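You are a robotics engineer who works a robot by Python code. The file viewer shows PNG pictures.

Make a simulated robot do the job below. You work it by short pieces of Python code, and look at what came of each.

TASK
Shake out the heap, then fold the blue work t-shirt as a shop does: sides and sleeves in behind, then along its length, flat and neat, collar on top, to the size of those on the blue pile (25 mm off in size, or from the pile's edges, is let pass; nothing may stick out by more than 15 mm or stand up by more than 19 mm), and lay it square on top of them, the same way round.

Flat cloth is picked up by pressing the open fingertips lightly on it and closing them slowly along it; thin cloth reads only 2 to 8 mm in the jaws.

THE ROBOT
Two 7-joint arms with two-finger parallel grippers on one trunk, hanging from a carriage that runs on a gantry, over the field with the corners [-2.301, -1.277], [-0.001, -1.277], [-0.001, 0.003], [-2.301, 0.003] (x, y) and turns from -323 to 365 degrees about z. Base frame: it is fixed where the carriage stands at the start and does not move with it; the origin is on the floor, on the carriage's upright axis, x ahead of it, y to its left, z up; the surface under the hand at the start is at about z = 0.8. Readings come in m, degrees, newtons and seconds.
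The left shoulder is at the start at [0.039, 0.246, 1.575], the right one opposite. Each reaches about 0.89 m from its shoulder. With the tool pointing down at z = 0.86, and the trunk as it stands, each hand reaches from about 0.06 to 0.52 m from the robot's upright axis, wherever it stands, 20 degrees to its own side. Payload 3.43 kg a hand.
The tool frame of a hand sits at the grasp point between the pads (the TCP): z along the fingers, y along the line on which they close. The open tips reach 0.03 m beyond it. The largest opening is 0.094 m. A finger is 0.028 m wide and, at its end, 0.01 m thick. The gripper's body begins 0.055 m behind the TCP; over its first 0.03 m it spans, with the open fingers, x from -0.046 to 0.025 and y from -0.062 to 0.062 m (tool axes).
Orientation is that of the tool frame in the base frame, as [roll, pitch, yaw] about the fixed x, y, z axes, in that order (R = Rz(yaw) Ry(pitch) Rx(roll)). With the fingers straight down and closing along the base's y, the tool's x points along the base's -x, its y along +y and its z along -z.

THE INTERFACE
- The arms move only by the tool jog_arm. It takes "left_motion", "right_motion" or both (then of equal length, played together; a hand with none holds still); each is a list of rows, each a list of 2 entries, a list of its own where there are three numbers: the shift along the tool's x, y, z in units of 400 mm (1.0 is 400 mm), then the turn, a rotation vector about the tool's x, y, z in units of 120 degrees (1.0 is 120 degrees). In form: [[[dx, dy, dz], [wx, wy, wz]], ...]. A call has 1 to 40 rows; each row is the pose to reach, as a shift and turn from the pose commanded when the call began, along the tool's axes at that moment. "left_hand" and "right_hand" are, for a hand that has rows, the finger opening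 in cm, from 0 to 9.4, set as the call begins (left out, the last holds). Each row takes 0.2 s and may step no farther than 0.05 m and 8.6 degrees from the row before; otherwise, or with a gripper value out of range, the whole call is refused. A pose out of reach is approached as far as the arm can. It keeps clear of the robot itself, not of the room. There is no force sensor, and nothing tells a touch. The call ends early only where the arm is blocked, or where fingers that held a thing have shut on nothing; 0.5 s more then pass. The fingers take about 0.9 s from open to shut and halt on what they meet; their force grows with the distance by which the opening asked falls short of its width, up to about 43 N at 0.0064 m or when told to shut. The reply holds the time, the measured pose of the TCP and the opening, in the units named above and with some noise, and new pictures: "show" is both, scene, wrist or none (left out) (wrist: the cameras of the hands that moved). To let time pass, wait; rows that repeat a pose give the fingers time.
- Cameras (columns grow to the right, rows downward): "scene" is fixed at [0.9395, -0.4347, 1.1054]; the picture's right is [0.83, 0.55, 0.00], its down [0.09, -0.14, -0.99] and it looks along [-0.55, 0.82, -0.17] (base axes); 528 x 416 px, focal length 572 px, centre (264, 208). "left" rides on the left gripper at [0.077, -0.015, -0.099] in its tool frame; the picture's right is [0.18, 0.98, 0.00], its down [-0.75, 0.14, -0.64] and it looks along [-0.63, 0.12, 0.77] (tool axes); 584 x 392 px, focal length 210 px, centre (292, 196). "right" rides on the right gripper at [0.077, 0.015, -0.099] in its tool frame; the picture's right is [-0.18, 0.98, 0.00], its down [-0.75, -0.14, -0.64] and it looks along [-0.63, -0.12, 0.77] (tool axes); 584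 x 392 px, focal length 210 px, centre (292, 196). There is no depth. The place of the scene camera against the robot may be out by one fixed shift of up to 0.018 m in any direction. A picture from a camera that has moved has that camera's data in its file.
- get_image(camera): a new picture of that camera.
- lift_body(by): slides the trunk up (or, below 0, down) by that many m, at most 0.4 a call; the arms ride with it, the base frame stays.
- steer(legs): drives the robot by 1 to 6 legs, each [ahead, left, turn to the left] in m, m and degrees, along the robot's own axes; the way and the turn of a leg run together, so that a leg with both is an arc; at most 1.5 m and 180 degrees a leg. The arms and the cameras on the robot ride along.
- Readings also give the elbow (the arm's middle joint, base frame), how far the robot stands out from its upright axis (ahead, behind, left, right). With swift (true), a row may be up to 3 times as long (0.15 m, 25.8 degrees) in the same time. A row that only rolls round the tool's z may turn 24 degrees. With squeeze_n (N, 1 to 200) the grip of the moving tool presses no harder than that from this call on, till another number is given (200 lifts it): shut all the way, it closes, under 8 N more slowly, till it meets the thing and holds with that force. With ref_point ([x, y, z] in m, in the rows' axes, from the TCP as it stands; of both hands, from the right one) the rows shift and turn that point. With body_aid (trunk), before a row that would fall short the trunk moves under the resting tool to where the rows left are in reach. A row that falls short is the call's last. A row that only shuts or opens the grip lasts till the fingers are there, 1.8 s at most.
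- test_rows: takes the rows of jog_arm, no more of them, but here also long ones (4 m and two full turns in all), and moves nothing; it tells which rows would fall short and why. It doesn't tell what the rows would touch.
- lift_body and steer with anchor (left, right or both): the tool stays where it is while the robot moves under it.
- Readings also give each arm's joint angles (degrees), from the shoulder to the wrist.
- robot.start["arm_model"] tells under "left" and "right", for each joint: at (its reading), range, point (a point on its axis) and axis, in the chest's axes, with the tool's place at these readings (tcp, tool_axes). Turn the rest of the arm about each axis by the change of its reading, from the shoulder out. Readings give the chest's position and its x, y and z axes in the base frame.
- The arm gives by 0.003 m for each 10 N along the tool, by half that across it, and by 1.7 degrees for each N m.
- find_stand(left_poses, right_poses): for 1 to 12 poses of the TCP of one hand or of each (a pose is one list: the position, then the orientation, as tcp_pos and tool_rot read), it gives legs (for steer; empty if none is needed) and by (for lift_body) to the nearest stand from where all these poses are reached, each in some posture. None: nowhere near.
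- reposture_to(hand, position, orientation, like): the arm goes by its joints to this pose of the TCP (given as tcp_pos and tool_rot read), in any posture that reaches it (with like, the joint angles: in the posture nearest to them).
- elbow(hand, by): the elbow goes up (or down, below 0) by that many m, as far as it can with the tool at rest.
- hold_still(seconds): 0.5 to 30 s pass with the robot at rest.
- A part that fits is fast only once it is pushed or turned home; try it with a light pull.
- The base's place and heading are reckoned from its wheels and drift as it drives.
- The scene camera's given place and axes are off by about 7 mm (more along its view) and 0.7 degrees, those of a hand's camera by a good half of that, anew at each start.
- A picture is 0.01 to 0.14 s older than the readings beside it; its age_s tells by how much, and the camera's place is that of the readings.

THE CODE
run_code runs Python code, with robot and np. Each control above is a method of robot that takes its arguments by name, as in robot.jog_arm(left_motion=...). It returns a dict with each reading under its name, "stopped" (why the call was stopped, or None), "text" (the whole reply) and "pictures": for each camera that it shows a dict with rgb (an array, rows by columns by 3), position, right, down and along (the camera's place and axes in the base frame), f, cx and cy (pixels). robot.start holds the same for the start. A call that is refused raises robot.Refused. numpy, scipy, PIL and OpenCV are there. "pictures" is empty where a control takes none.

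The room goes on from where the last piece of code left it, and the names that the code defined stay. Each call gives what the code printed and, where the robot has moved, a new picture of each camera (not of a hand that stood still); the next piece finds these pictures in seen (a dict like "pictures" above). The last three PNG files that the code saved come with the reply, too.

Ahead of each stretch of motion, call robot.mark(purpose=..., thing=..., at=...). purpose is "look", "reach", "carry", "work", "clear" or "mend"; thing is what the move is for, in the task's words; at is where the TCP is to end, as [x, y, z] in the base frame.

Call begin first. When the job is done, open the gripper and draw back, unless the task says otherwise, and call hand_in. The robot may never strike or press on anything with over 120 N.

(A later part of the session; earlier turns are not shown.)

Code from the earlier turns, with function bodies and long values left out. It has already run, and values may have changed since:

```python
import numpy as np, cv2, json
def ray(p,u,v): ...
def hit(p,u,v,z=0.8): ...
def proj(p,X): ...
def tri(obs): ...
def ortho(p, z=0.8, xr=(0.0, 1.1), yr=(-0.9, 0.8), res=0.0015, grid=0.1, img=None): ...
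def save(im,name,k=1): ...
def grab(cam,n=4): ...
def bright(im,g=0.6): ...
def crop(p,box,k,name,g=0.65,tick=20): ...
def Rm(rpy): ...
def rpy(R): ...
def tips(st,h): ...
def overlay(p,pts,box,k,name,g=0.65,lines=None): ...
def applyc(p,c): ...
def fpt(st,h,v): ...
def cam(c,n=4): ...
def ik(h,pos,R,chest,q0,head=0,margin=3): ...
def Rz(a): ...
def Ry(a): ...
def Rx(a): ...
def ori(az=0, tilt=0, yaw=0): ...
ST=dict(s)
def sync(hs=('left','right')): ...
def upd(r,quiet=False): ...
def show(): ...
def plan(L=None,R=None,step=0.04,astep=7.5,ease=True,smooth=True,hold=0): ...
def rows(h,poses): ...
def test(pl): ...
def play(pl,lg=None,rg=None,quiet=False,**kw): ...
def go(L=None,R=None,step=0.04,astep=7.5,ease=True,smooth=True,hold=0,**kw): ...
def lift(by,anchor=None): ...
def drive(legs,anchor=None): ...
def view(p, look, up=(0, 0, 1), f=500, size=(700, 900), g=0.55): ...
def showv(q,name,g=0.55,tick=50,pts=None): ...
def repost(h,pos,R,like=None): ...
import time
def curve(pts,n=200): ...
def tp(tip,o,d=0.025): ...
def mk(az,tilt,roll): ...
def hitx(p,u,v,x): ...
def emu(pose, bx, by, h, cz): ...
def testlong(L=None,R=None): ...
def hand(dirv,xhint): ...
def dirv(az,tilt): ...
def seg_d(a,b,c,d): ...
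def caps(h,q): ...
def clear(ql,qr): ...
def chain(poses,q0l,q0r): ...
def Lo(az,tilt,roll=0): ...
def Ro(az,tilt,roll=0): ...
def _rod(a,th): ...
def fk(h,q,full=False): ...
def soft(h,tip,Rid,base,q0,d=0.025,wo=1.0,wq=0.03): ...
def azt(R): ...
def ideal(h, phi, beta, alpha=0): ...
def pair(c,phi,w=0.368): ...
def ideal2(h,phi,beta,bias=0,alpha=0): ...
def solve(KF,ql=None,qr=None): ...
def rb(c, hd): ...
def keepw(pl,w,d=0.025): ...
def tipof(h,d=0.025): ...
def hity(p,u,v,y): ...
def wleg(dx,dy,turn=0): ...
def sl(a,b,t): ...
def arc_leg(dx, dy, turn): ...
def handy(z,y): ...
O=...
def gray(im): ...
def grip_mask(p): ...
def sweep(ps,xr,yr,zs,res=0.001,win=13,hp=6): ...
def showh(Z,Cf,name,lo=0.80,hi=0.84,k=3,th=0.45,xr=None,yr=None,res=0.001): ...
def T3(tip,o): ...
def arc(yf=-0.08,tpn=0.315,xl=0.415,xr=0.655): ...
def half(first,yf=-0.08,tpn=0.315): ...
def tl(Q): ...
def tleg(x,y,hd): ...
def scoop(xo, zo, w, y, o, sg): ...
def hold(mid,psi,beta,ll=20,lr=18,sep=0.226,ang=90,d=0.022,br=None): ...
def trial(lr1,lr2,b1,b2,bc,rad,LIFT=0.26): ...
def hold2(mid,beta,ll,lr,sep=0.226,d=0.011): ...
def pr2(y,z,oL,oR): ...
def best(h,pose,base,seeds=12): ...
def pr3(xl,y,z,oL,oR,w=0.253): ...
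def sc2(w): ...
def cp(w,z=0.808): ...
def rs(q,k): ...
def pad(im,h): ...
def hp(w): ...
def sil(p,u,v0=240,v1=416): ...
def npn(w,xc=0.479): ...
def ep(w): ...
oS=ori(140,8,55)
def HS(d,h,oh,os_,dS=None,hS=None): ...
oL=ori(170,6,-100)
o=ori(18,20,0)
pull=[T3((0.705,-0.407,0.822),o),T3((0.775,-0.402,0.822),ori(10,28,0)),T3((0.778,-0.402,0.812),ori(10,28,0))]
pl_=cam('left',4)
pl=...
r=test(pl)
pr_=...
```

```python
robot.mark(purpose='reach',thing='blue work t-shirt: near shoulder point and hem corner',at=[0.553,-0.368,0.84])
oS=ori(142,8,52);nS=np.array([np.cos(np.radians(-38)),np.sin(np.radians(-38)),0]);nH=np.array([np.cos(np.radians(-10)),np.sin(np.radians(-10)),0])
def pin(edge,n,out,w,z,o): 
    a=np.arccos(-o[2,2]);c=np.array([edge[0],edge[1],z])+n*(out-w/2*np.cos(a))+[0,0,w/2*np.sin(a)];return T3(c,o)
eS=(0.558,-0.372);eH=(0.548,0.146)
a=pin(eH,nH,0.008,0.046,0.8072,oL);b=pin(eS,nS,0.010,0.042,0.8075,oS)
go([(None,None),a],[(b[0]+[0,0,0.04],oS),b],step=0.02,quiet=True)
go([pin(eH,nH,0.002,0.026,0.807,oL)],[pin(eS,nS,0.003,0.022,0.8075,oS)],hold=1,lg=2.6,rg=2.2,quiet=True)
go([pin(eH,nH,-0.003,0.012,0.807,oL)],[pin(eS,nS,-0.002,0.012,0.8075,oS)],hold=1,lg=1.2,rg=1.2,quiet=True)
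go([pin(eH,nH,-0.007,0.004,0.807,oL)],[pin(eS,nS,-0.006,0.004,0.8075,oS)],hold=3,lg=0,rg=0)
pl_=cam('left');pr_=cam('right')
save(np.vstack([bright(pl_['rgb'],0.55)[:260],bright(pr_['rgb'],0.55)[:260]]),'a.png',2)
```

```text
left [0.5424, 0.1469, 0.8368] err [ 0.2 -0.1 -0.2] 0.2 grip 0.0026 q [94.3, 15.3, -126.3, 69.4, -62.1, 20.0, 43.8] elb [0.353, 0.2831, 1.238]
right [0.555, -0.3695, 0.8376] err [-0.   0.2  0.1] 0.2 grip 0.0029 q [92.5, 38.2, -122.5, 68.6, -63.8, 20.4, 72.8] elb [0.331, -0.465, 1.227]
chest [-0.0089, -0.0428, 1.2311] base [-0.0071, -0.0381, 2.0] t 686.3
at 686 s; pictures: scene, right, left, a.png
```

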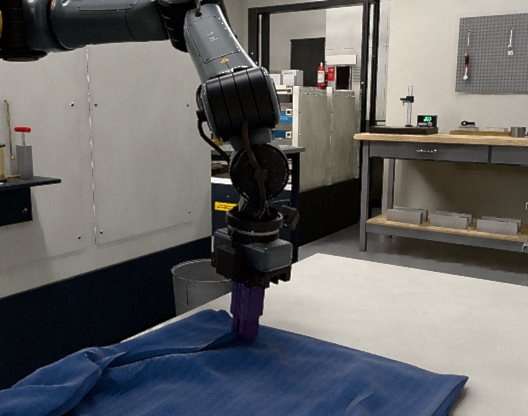

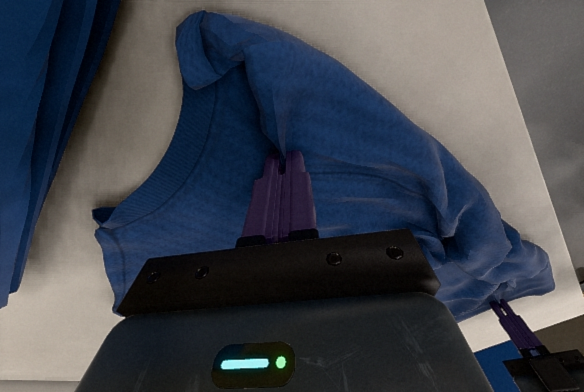

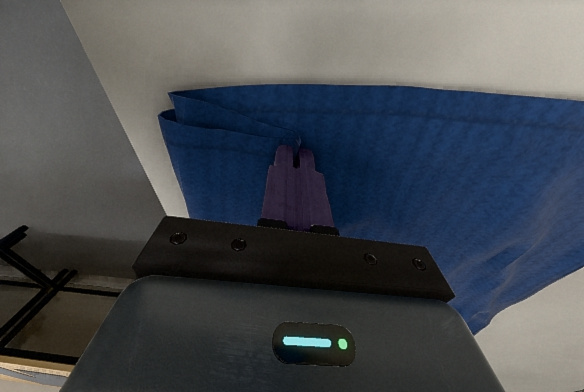

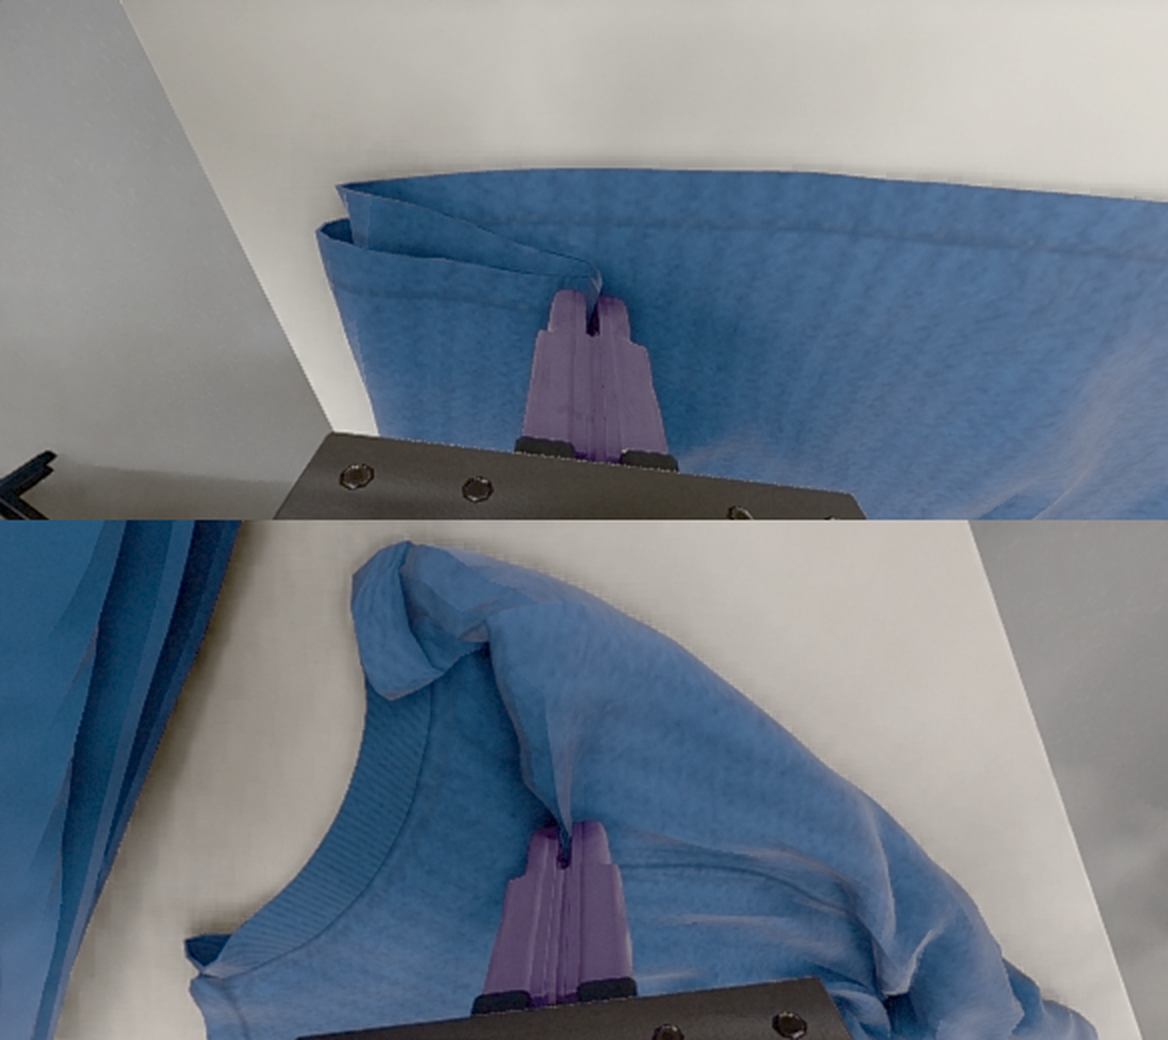

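```python
robot.mark(purpose='mend',thing='blue work t-shirt: hang the near side out',at=[0.62,0.18,1.10])
def HS(xh,hh,xs,hs,oh,os_,yh=0.178,ys=-0.382): return T3((xh,yh,0.8+hh),oh),T3((xs,ys,0.8+hs),os_)
up=[HS(0.525,0.07,0.535,0.06,ori(180,3,-96),ori(140,2,65),0.16,-0.372),HS(0.54,0.17,0.545,0.15,ori(0,10,-92),ori(0,10,86)),HS(0.635,0.27,0.635,0.24,ori(0,28,-90),ori(0,28,90))]
pl=plan([k[0] for k in up],[k[1] for k in up],step=0.025,astep=5);r=test(pl)
if 'every row' in r['text']:
    play(pl)
    ps=cam('scene',8);pl_=cam('left');pr_=cam('right')
    save(bright(ps['rgb'],0.5),'a.png',2);save(np.vstack([bright(pl_['rgb'],0.55)[:260],bright(pr_['rgb'],0.55)[:260]]),'b.png',2)
```

```text
14 rows: every row is in reach
left [0.6215, 0.1777, 1.0962] err [ 0.6 -0.3 -0.3] 0.5 grip 0.0026 q [118.8, 31.6, -116.1, 90.0, -63.7, 1.5, 56.1] elb [0.288, 0.369, 1.365]
right [0.6207, -0.3828, 1.0666] err [-0.2 -0.8  0.1] 0.2 grip 0.0029 q [121.1, 52.3, -122.5, 94.1, -60.6, -0.9, 43.1] elb [0.254, -0.531, 1.334]
chest [-0.009, -0.0429, 1.2303] base [-0.0071, -0.0381, 2.0] t 689.6
at 692 s; pictures: scene, right, left, a.png, b.png
```

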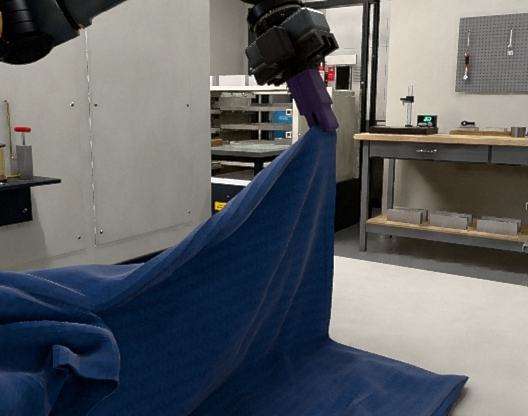

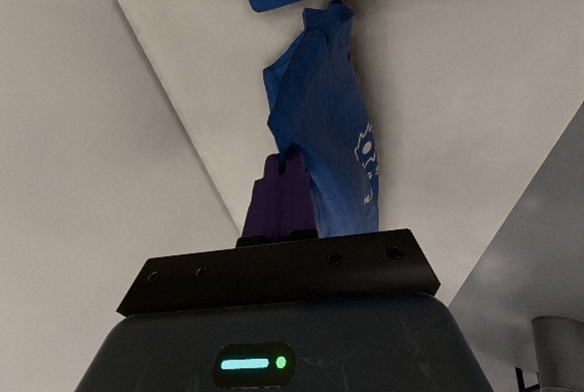

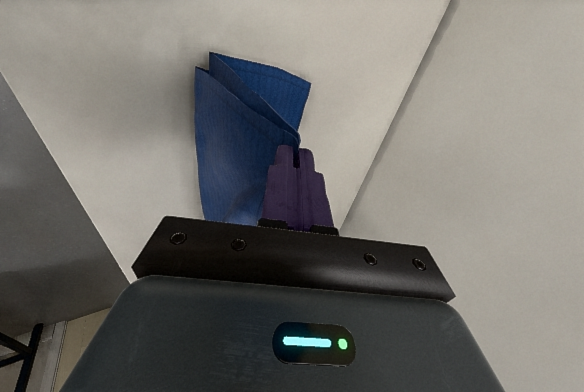

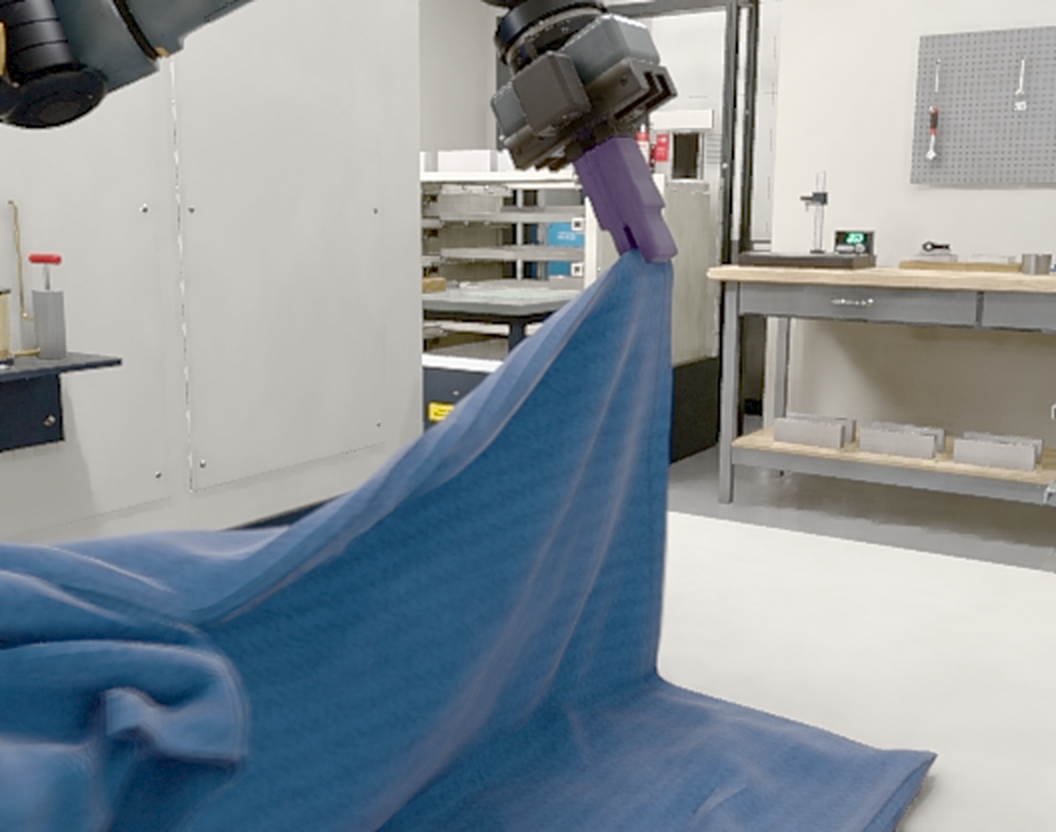

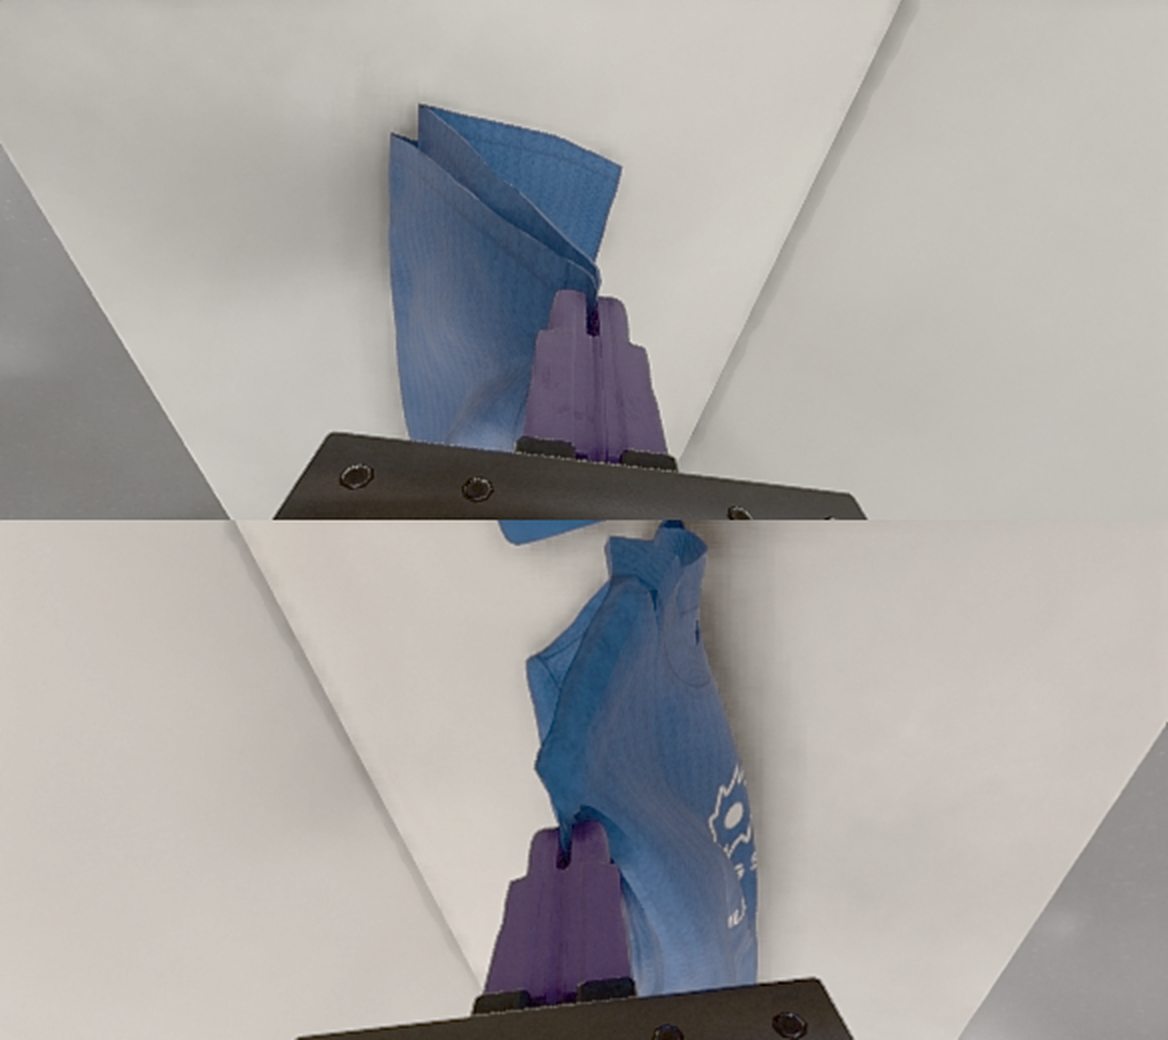

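```python
up=[HS(0.68,0.315,0.68,0.285,ori(0,36,-90),ori(0,36,90),0.195,-0.392),HS(0.755,0.39,0.755,0.355,ori(0,47,-90),ori(0,47,90),0.203,-0.397)]
pl=plan([k[0] for k in up],[k[1] for k in up],step=0.025,astep=5);r=test(pl)
if 'every row' in r['text']:
    play(pl)
    ps=cam('scene',8);pl_=cam('left');pr_=cam('right')
    save(bright(ps['rgb'],0.5),'a.png',2);save(np.vstack([bright(pl_['rgb'],0.55)[:260],bright(pr_['rgb'],0.55)[:260]]),'b.png',2)
```

```text
8 rows: every row is in reach
left [0.7333, 0.2021, 1.2104] err [ 0.2 -0.9 -0.1] 0.4 grip 0.0026 q [121.1, 27.1, -116.0, 70.9, -53.2, -1.7, 44.5] elb [0.292, 0.345, 1.382]
right [0.7323, -0.3975, 1.1756] err [-0.8 -0.5  0.1] 0.2 grip 0.0029 q [121.7, 46.5, -119.7, 77.2, -48.7, -3.2, 34.3] elb [0.273, -0.506, 1.351]
chest [-0.009, -0.0428, 1.231] base [-0.0071, -0.0381, 2.0] t 693.6
at 696 s; pictures: scene, right, left, a.png, b.png
```

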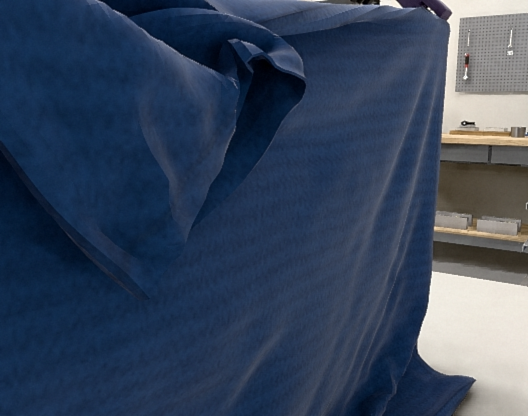

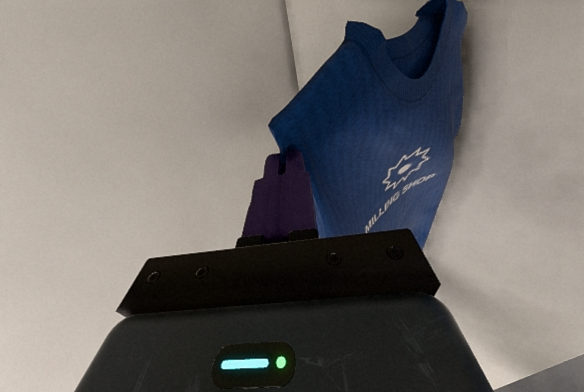

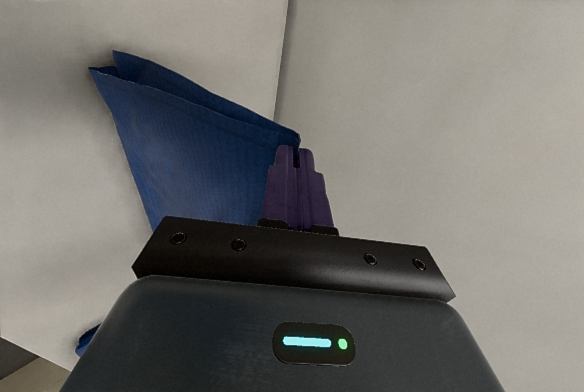

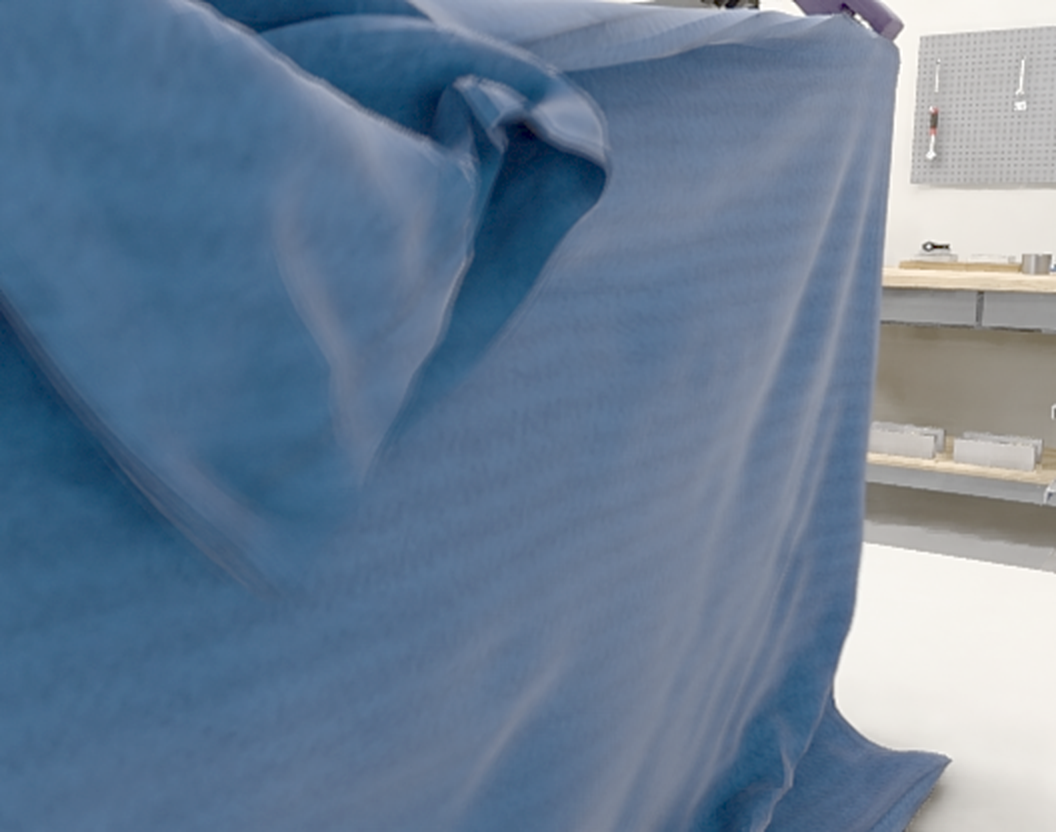

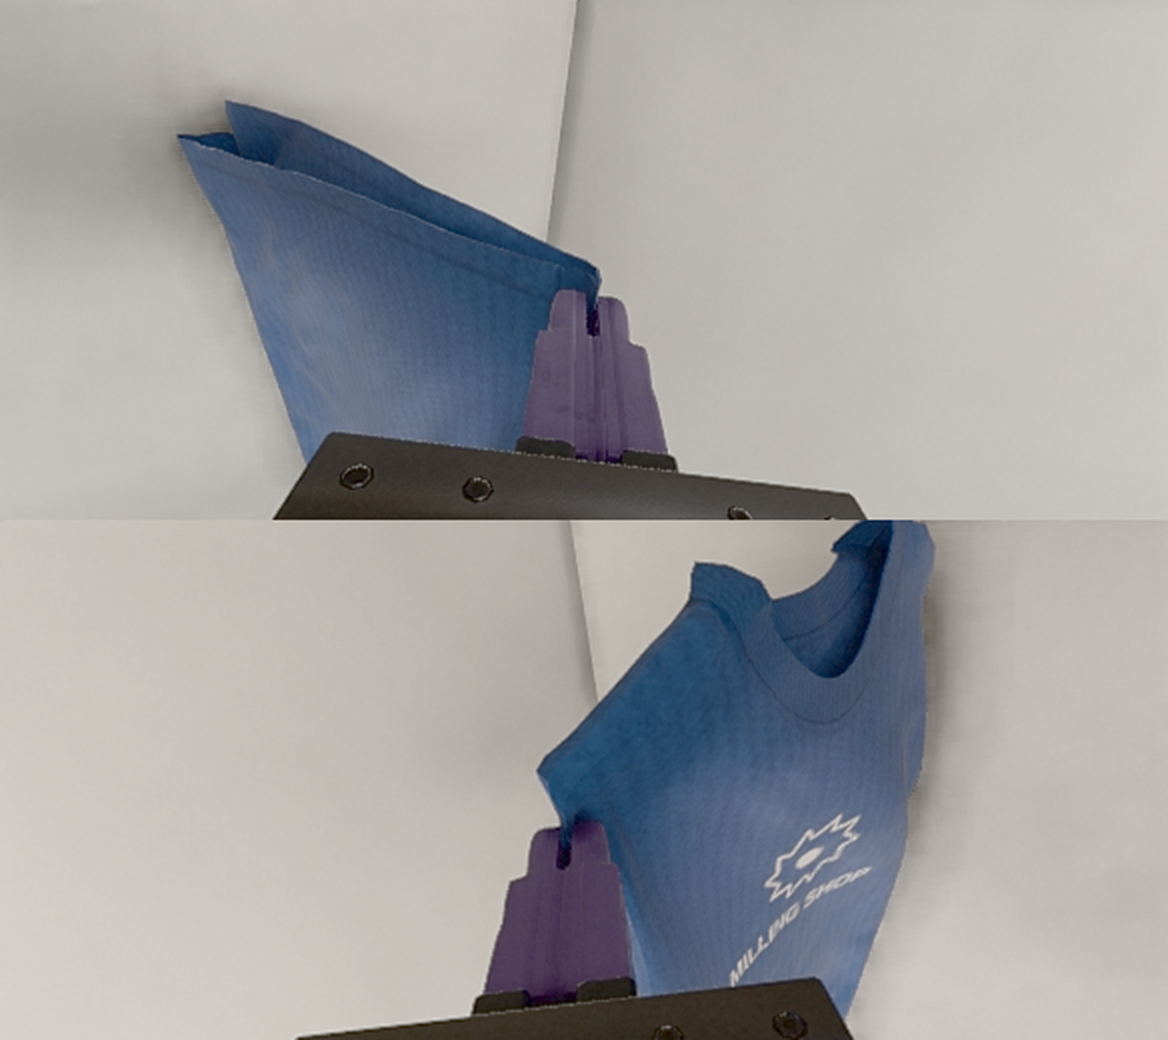

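```python
top=HS(0.815,0.455,0.795,0.40,ori(0,62,-90),ori(0,56,90),0.205,-0.395)
dn=[HS(0.795,0.425,0.78,0.38,ori(0,56,-90),ori(0,52,90),0.205,-0.395),HS(0.64,0.27,0.645,0.243,ori(0,30,-90),ori(0,30,90),0.205,-0.397),HS(0.52,0.152,0.535,0.135,ori(0,12,-90),ori(0,12,90),0.205,-0.397)]
K=[top]+dn
pl=plan([k[0] for k in K],[k[1] for k in K],step=0.025,astep=5);r=test(pl)
if 'every row' in r['text']:
    go([top[0]],[top[1]],step=0.02,astep=4)
    ps=cam('scene',8);pl_=cam('left');pr_=cam('right')
    save(bright(ps['rgb'],0.5),'a.png',2);save(np.vstack([bright(pl_['rgb'],0.55)[:260],bright(pr_['rgb'],0.55)[:260]]),'b.png',2)
```

```text
22 rows: every row is in reach
left [0.7889, 0.2045, 1.269] err [ 0.4 -0.5 -0.1] 0.2 grip 0.0026 q [119.6, 25.2, -115.2, 63.6, -41.5, -9.0, 39.3] elb [0.3, 0.334, 1.377]
right [0.7695, -0.3951, 1.2164] err [-0.6 -0.1 -0.4] 0.1 grip 0.0029 q [120.4, 44.4, -117.9, 72.2, -42.0, -6.4, 31.6] elb [0.281, -0.496, 1.351]
chest [-0.0091, -0.0428, 1.231] base [-0.0071, -0.0381, 2.0] t 697.5
at 699 s; pictures: scene, right, left, a.png, b.png
```

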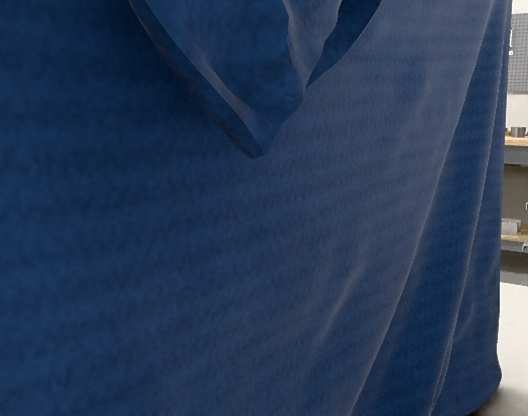

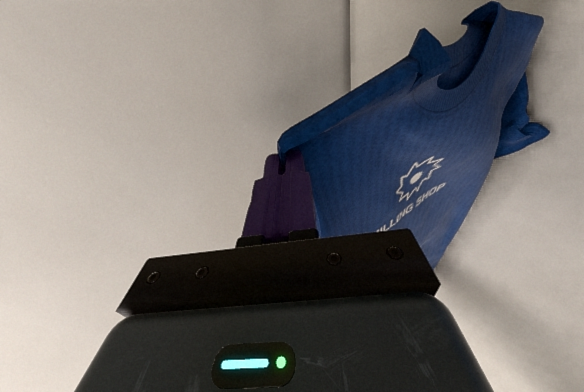

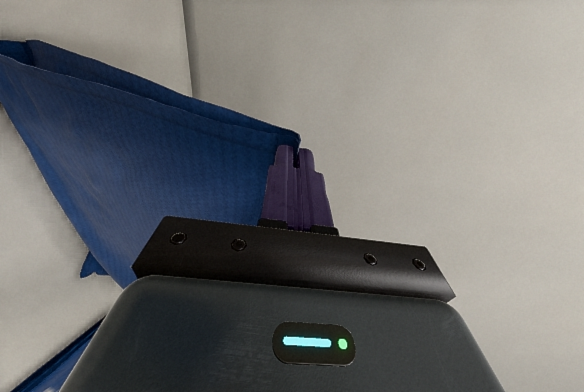

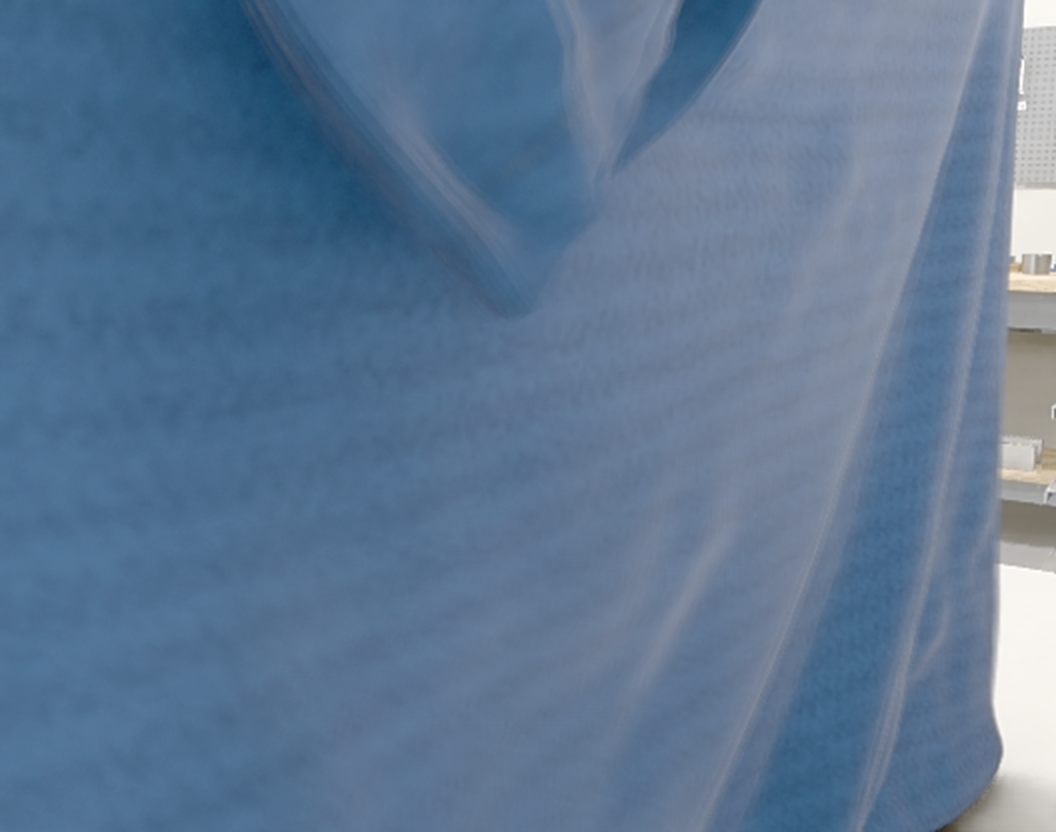

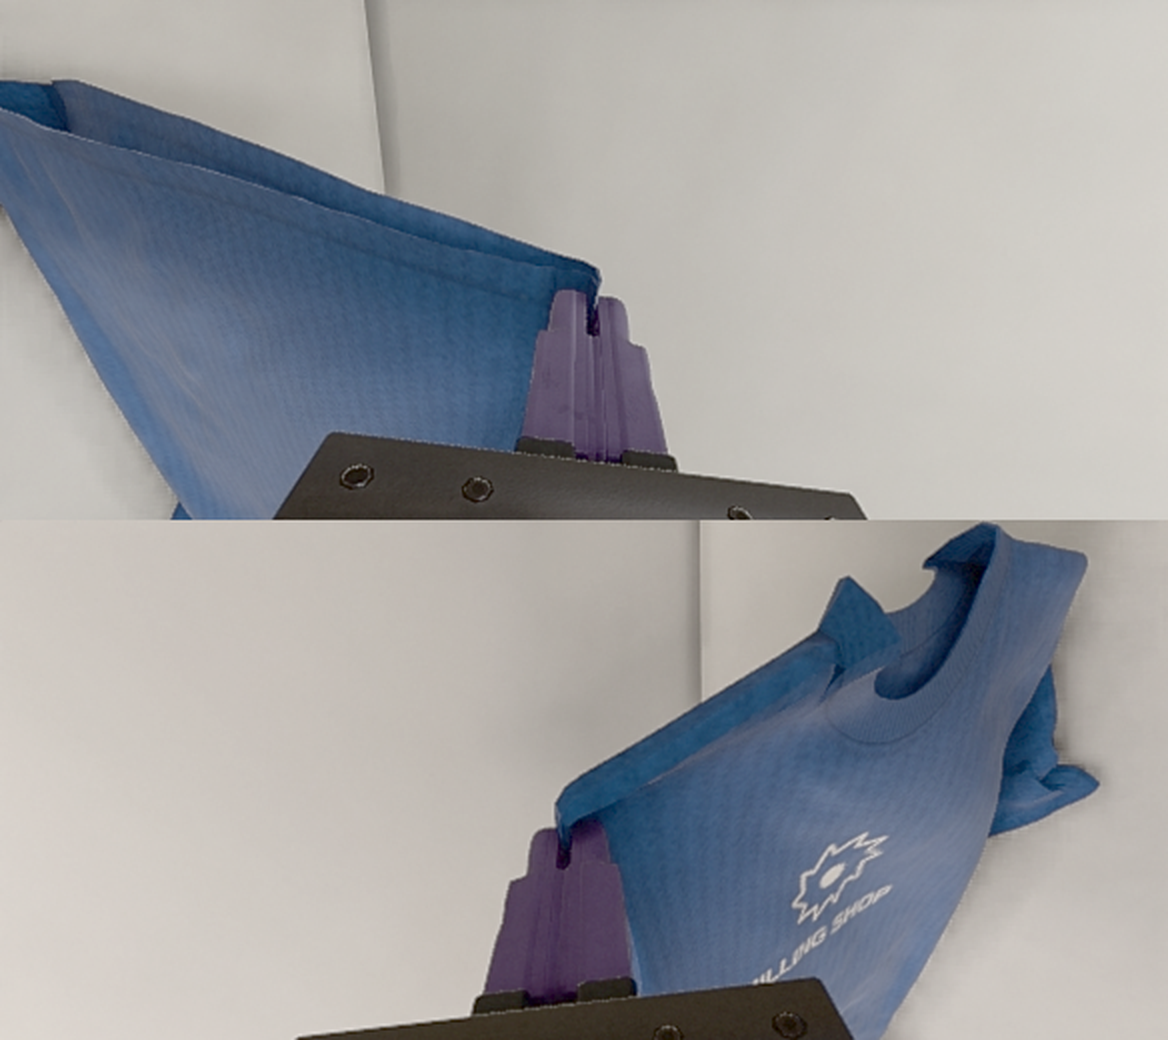

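```python
lift(0.08)
for xs in (0.91,0.90,0.89,0.875):
    top=HS(0.84,0.61,xs,0.565,ori(0,74,-90),ori(0,84,90),0.203,-0.393)
    dn=[HS(0.83,0.575,xs-0.012,0.535,ori(0,70,-90),ori(0,80,90),0.203,-0.393),HS(0.805,0.44,0.795,0.395,ori(0,58,-90),ori(0,58,90),0.205,-0.395),HS(0.64,0.27,0.645,0.243,ori(0,30,-90),ori(0,30,90),0.205,-0.397),HS(0.52,0.152,0.535,0.135,ori(0,12,-90),ori(0,12,90),0.205,-0.397)]
    K=[top]+dn
    pl=plan([k[0] for k in K],[k[1] for k in K],step=0.025,astep=5);r=test(pl)
    if 'every row' in r['text']: break
if 'every row' in r['text']:
    print(xs);go([top[0]],[top[1]],step=0.02,astep=4)
    ps=cam('scene',8);pl_=cam('left');pr_=cam('right')
    save(bright(ps['rgb'],0.5),'a.png',2);save(np.vstack([bright(pl_['rgb'],0.55)[:260],bright(pr_['rgb'],0.55)[:260]]),'b.png',2)
```

```text
left [0.7881, 0.2041, 1.3479] err [0. 0. 0.] 0.0 grip 0.0026 q [120.3, 25.0, -116.7, 64.0, -40.9, -8.5, 40.4] elb [0.299, 0.334, 1.459]
right [0.7691, -0.3961, 1.296] err [0. 0. 0.] 0.0 grip 0.0029 q [121.3, 44.2, -119.5, 72.3, -41.4, -5.8, 32.4] elb [0.281, -0.495, 1.433]
chest [-0.0093, -0.0428, 1.3101] base [-0.0072, -0.0381, 2.0] t 700.8
32 rows: every row is in reach
0.91
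left [0.8113, 0.2038, 1.4191] err [0.1 0.8 0.8] 0.1 grip 0.0026 q [121.7, 23.8, -117.0, 60.1, -32.2, -12.7, 37.7] elb [0.298, 0.327, 1.467]
right [0.88, -0.3926, 1.3686] err [-0.2  0.4  0.5] 0.2 grip 0.0029 q [108.8, 33.7, -115.9, 48.1, -10.1, -9.7, 23.3] elb [0.333, -0.441, 1.394]
chest [-0.009, -0.0429, 1.3107] base [-0.0071, -0.0381, 2.0] t 703.4
at 705 s; pictures: scene, right, left, a.png, b.png
```

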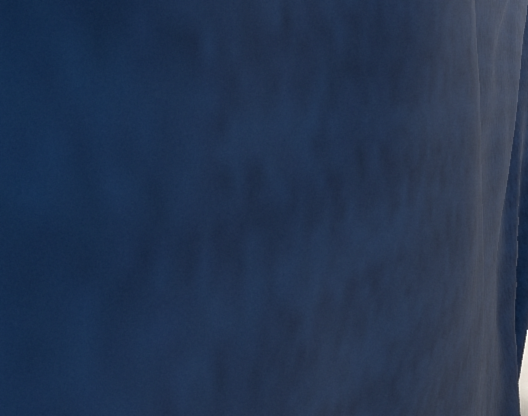

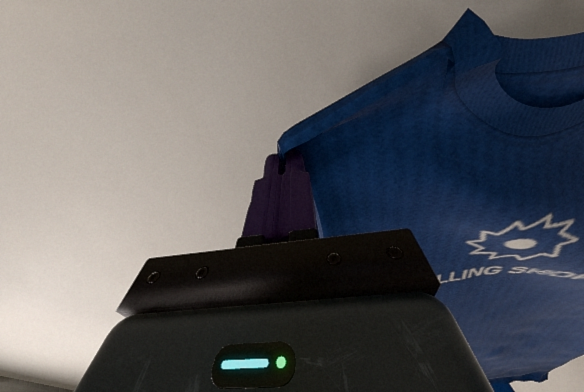

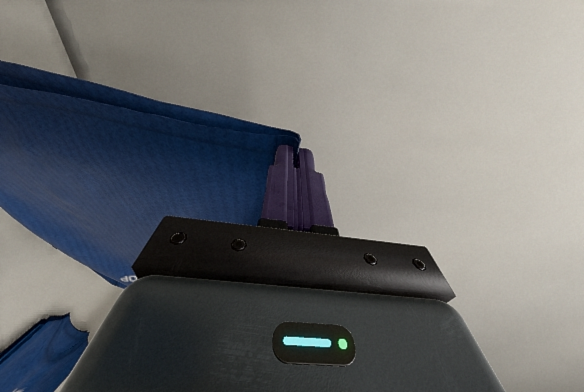

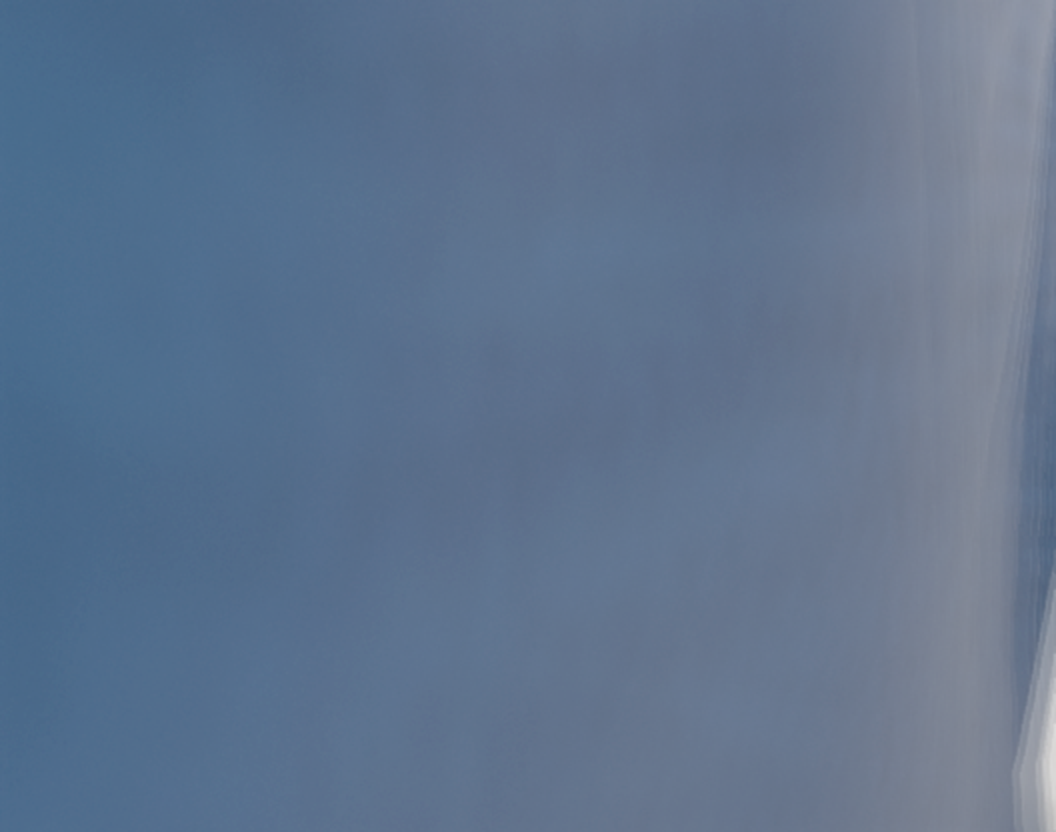

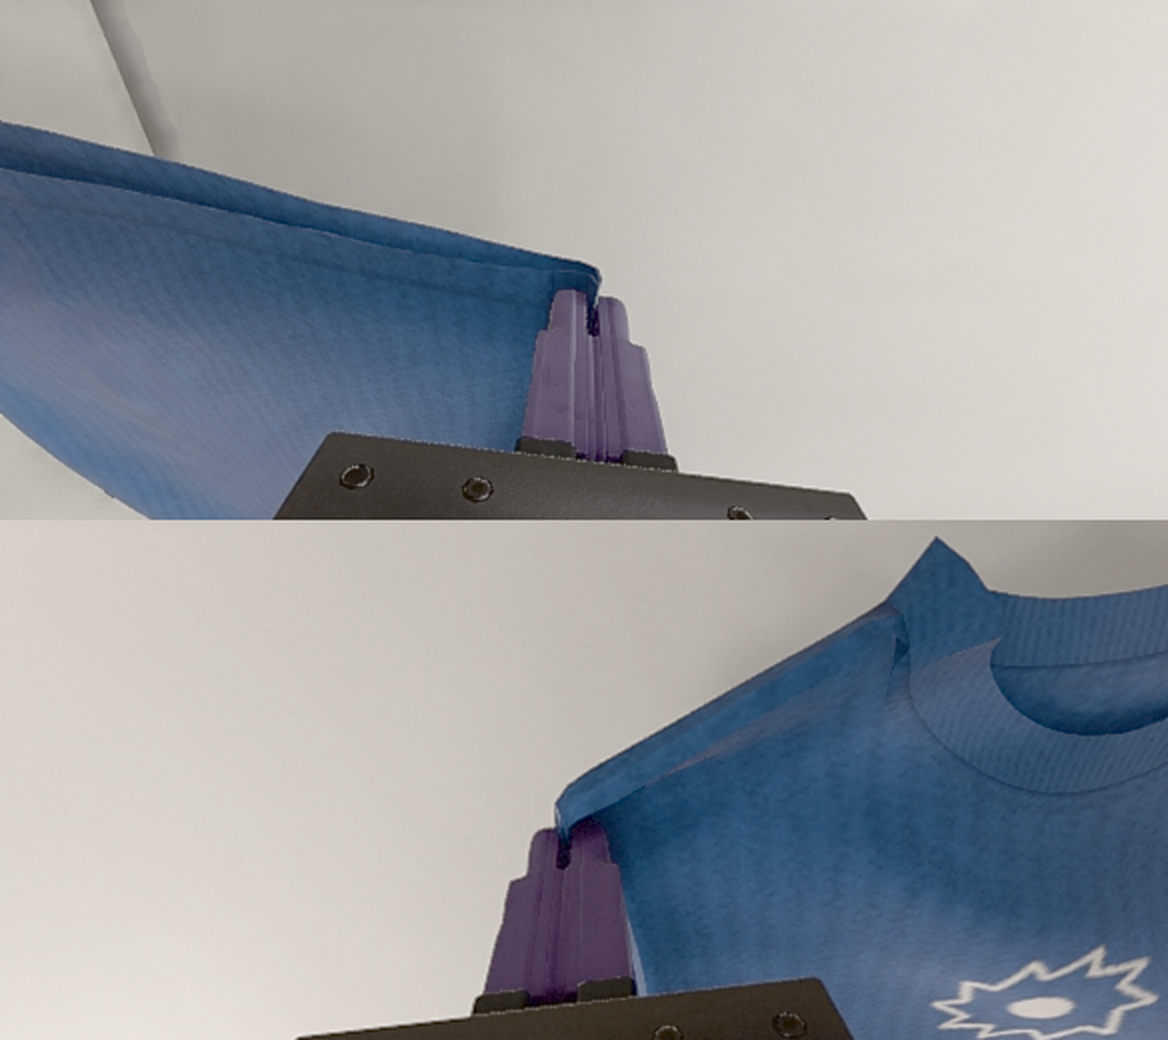

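```python
time.sleep(2)
pl_=cam('left',6);pr_=cam('right',6)
for p,n in((pl_,'a.png'),(pr_,'b.png')):
    print(proj(p,np.array([[0.89,-0.27,0.8],[0.89,-0.27,0.9],[0.89,-0.2,0.95],[0.84,0.2,0.97]]))[0])
crop(pl_,(0,150,200,392),4,'a.png',g=0.5);crop(pr_,(380,200,584,392),4,'b.png',g=0.5)
```

```text
[[  42.607  241.434]
 [  74.934  254.398]
 [  78.998  244.146]
 [-152.918   30.132]]
[[918.289 155.731]
 [802.681 179.249]
 [674.61  237.212]
 [522.33  371.925]]
at 705 s; pictures: a.png, b.png
```

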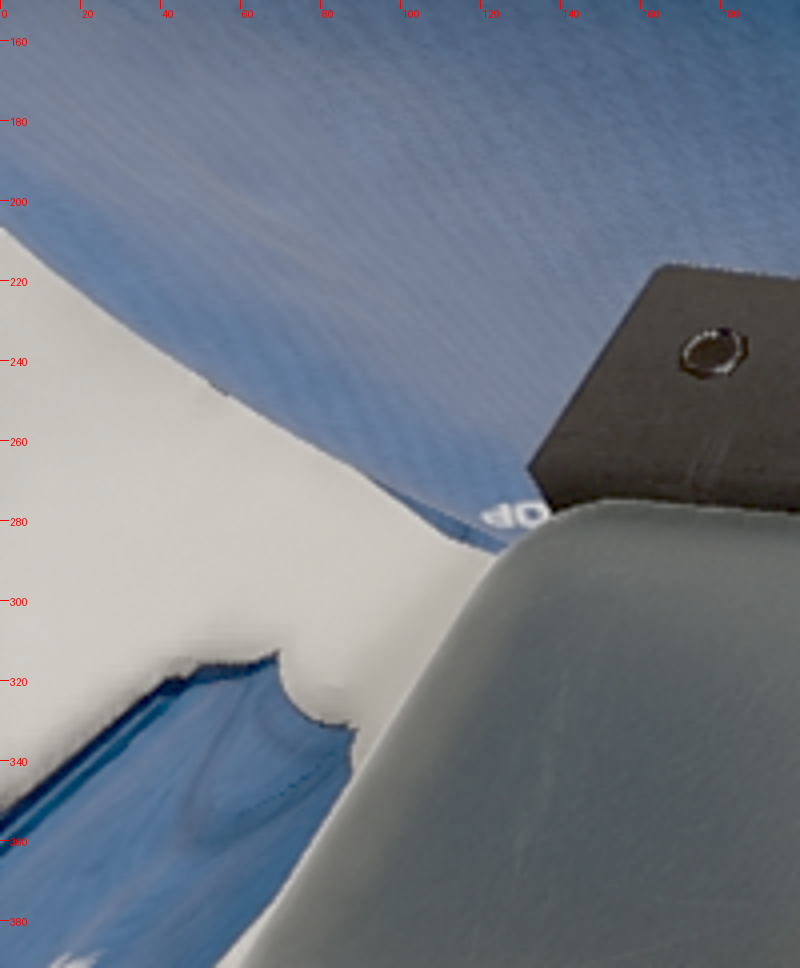

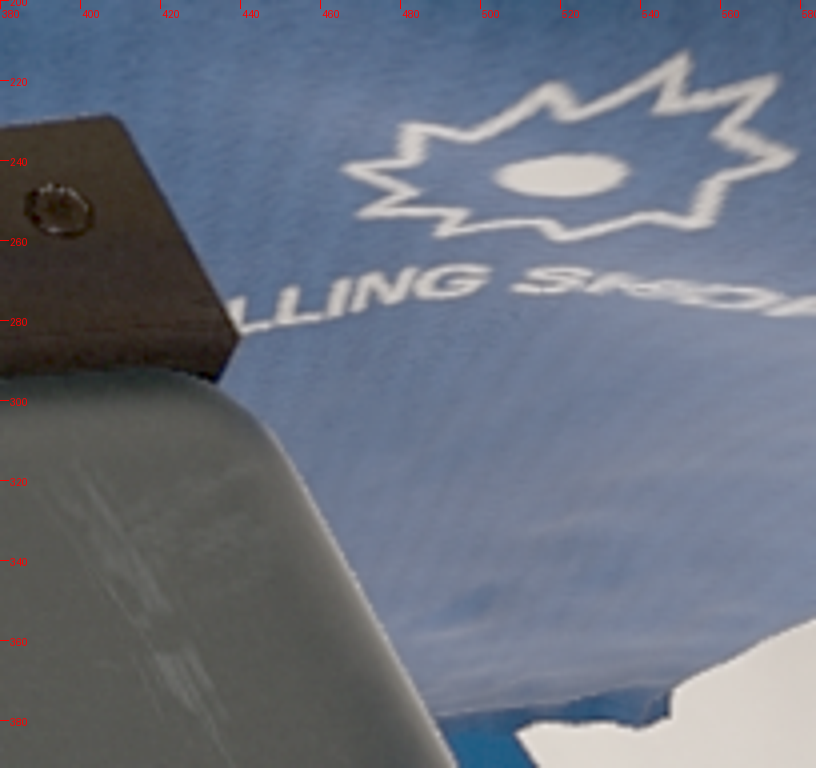

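```python
robot.mark(purpose='mend',thing='blue work t-shirt: lay it flat, face down',at=[0.52,0.205,0.98])
pl=plan([k[0] for k in dn],[k[1] for k in dn],step=0.025,astep=5);r=test(pl)
if 'every row' in r['text']:
    play(pl)
    ps=cam('scene',8);pl_=cam('left');pr_=cam('right')
    O(pl_,'a.png',xr=(0.35,1.0),yr=(-0.3,0.3),res=0.0007);O(pr_,'b.png',xr=(0.35,1.0),yr=(-0.55,0.1),res=0.0007);save(bright(ps['rgb'],0.5),'c.png',2)
```

```text
25 rows: every row is in reach
left [0.5147, 0.205, 0.9815] err [0.9 0.  0.2] 0.4 grip 0.0026 q [103.8, 38.0, -122.8, 100.9, -58.0, -4.3, 59.3] elb [0.293, 0.403, 1.363]
right [0.5287, -0.3954, 0.9648] err [-0.1  1.6  0.5] 0.2 grip 0.0029 q [101.7, 56.5, -122.5, 97.7, -57.7, -4.8, 42.1] elb [0.259, -0.547, 1.338]
chest [-0.009, -0.0428, 1.3115] base [-0.0071, -0.0381, 2.0] t 710.9
at 712 s; pictures: scene, right, left, a.png, b.png, c.png
```

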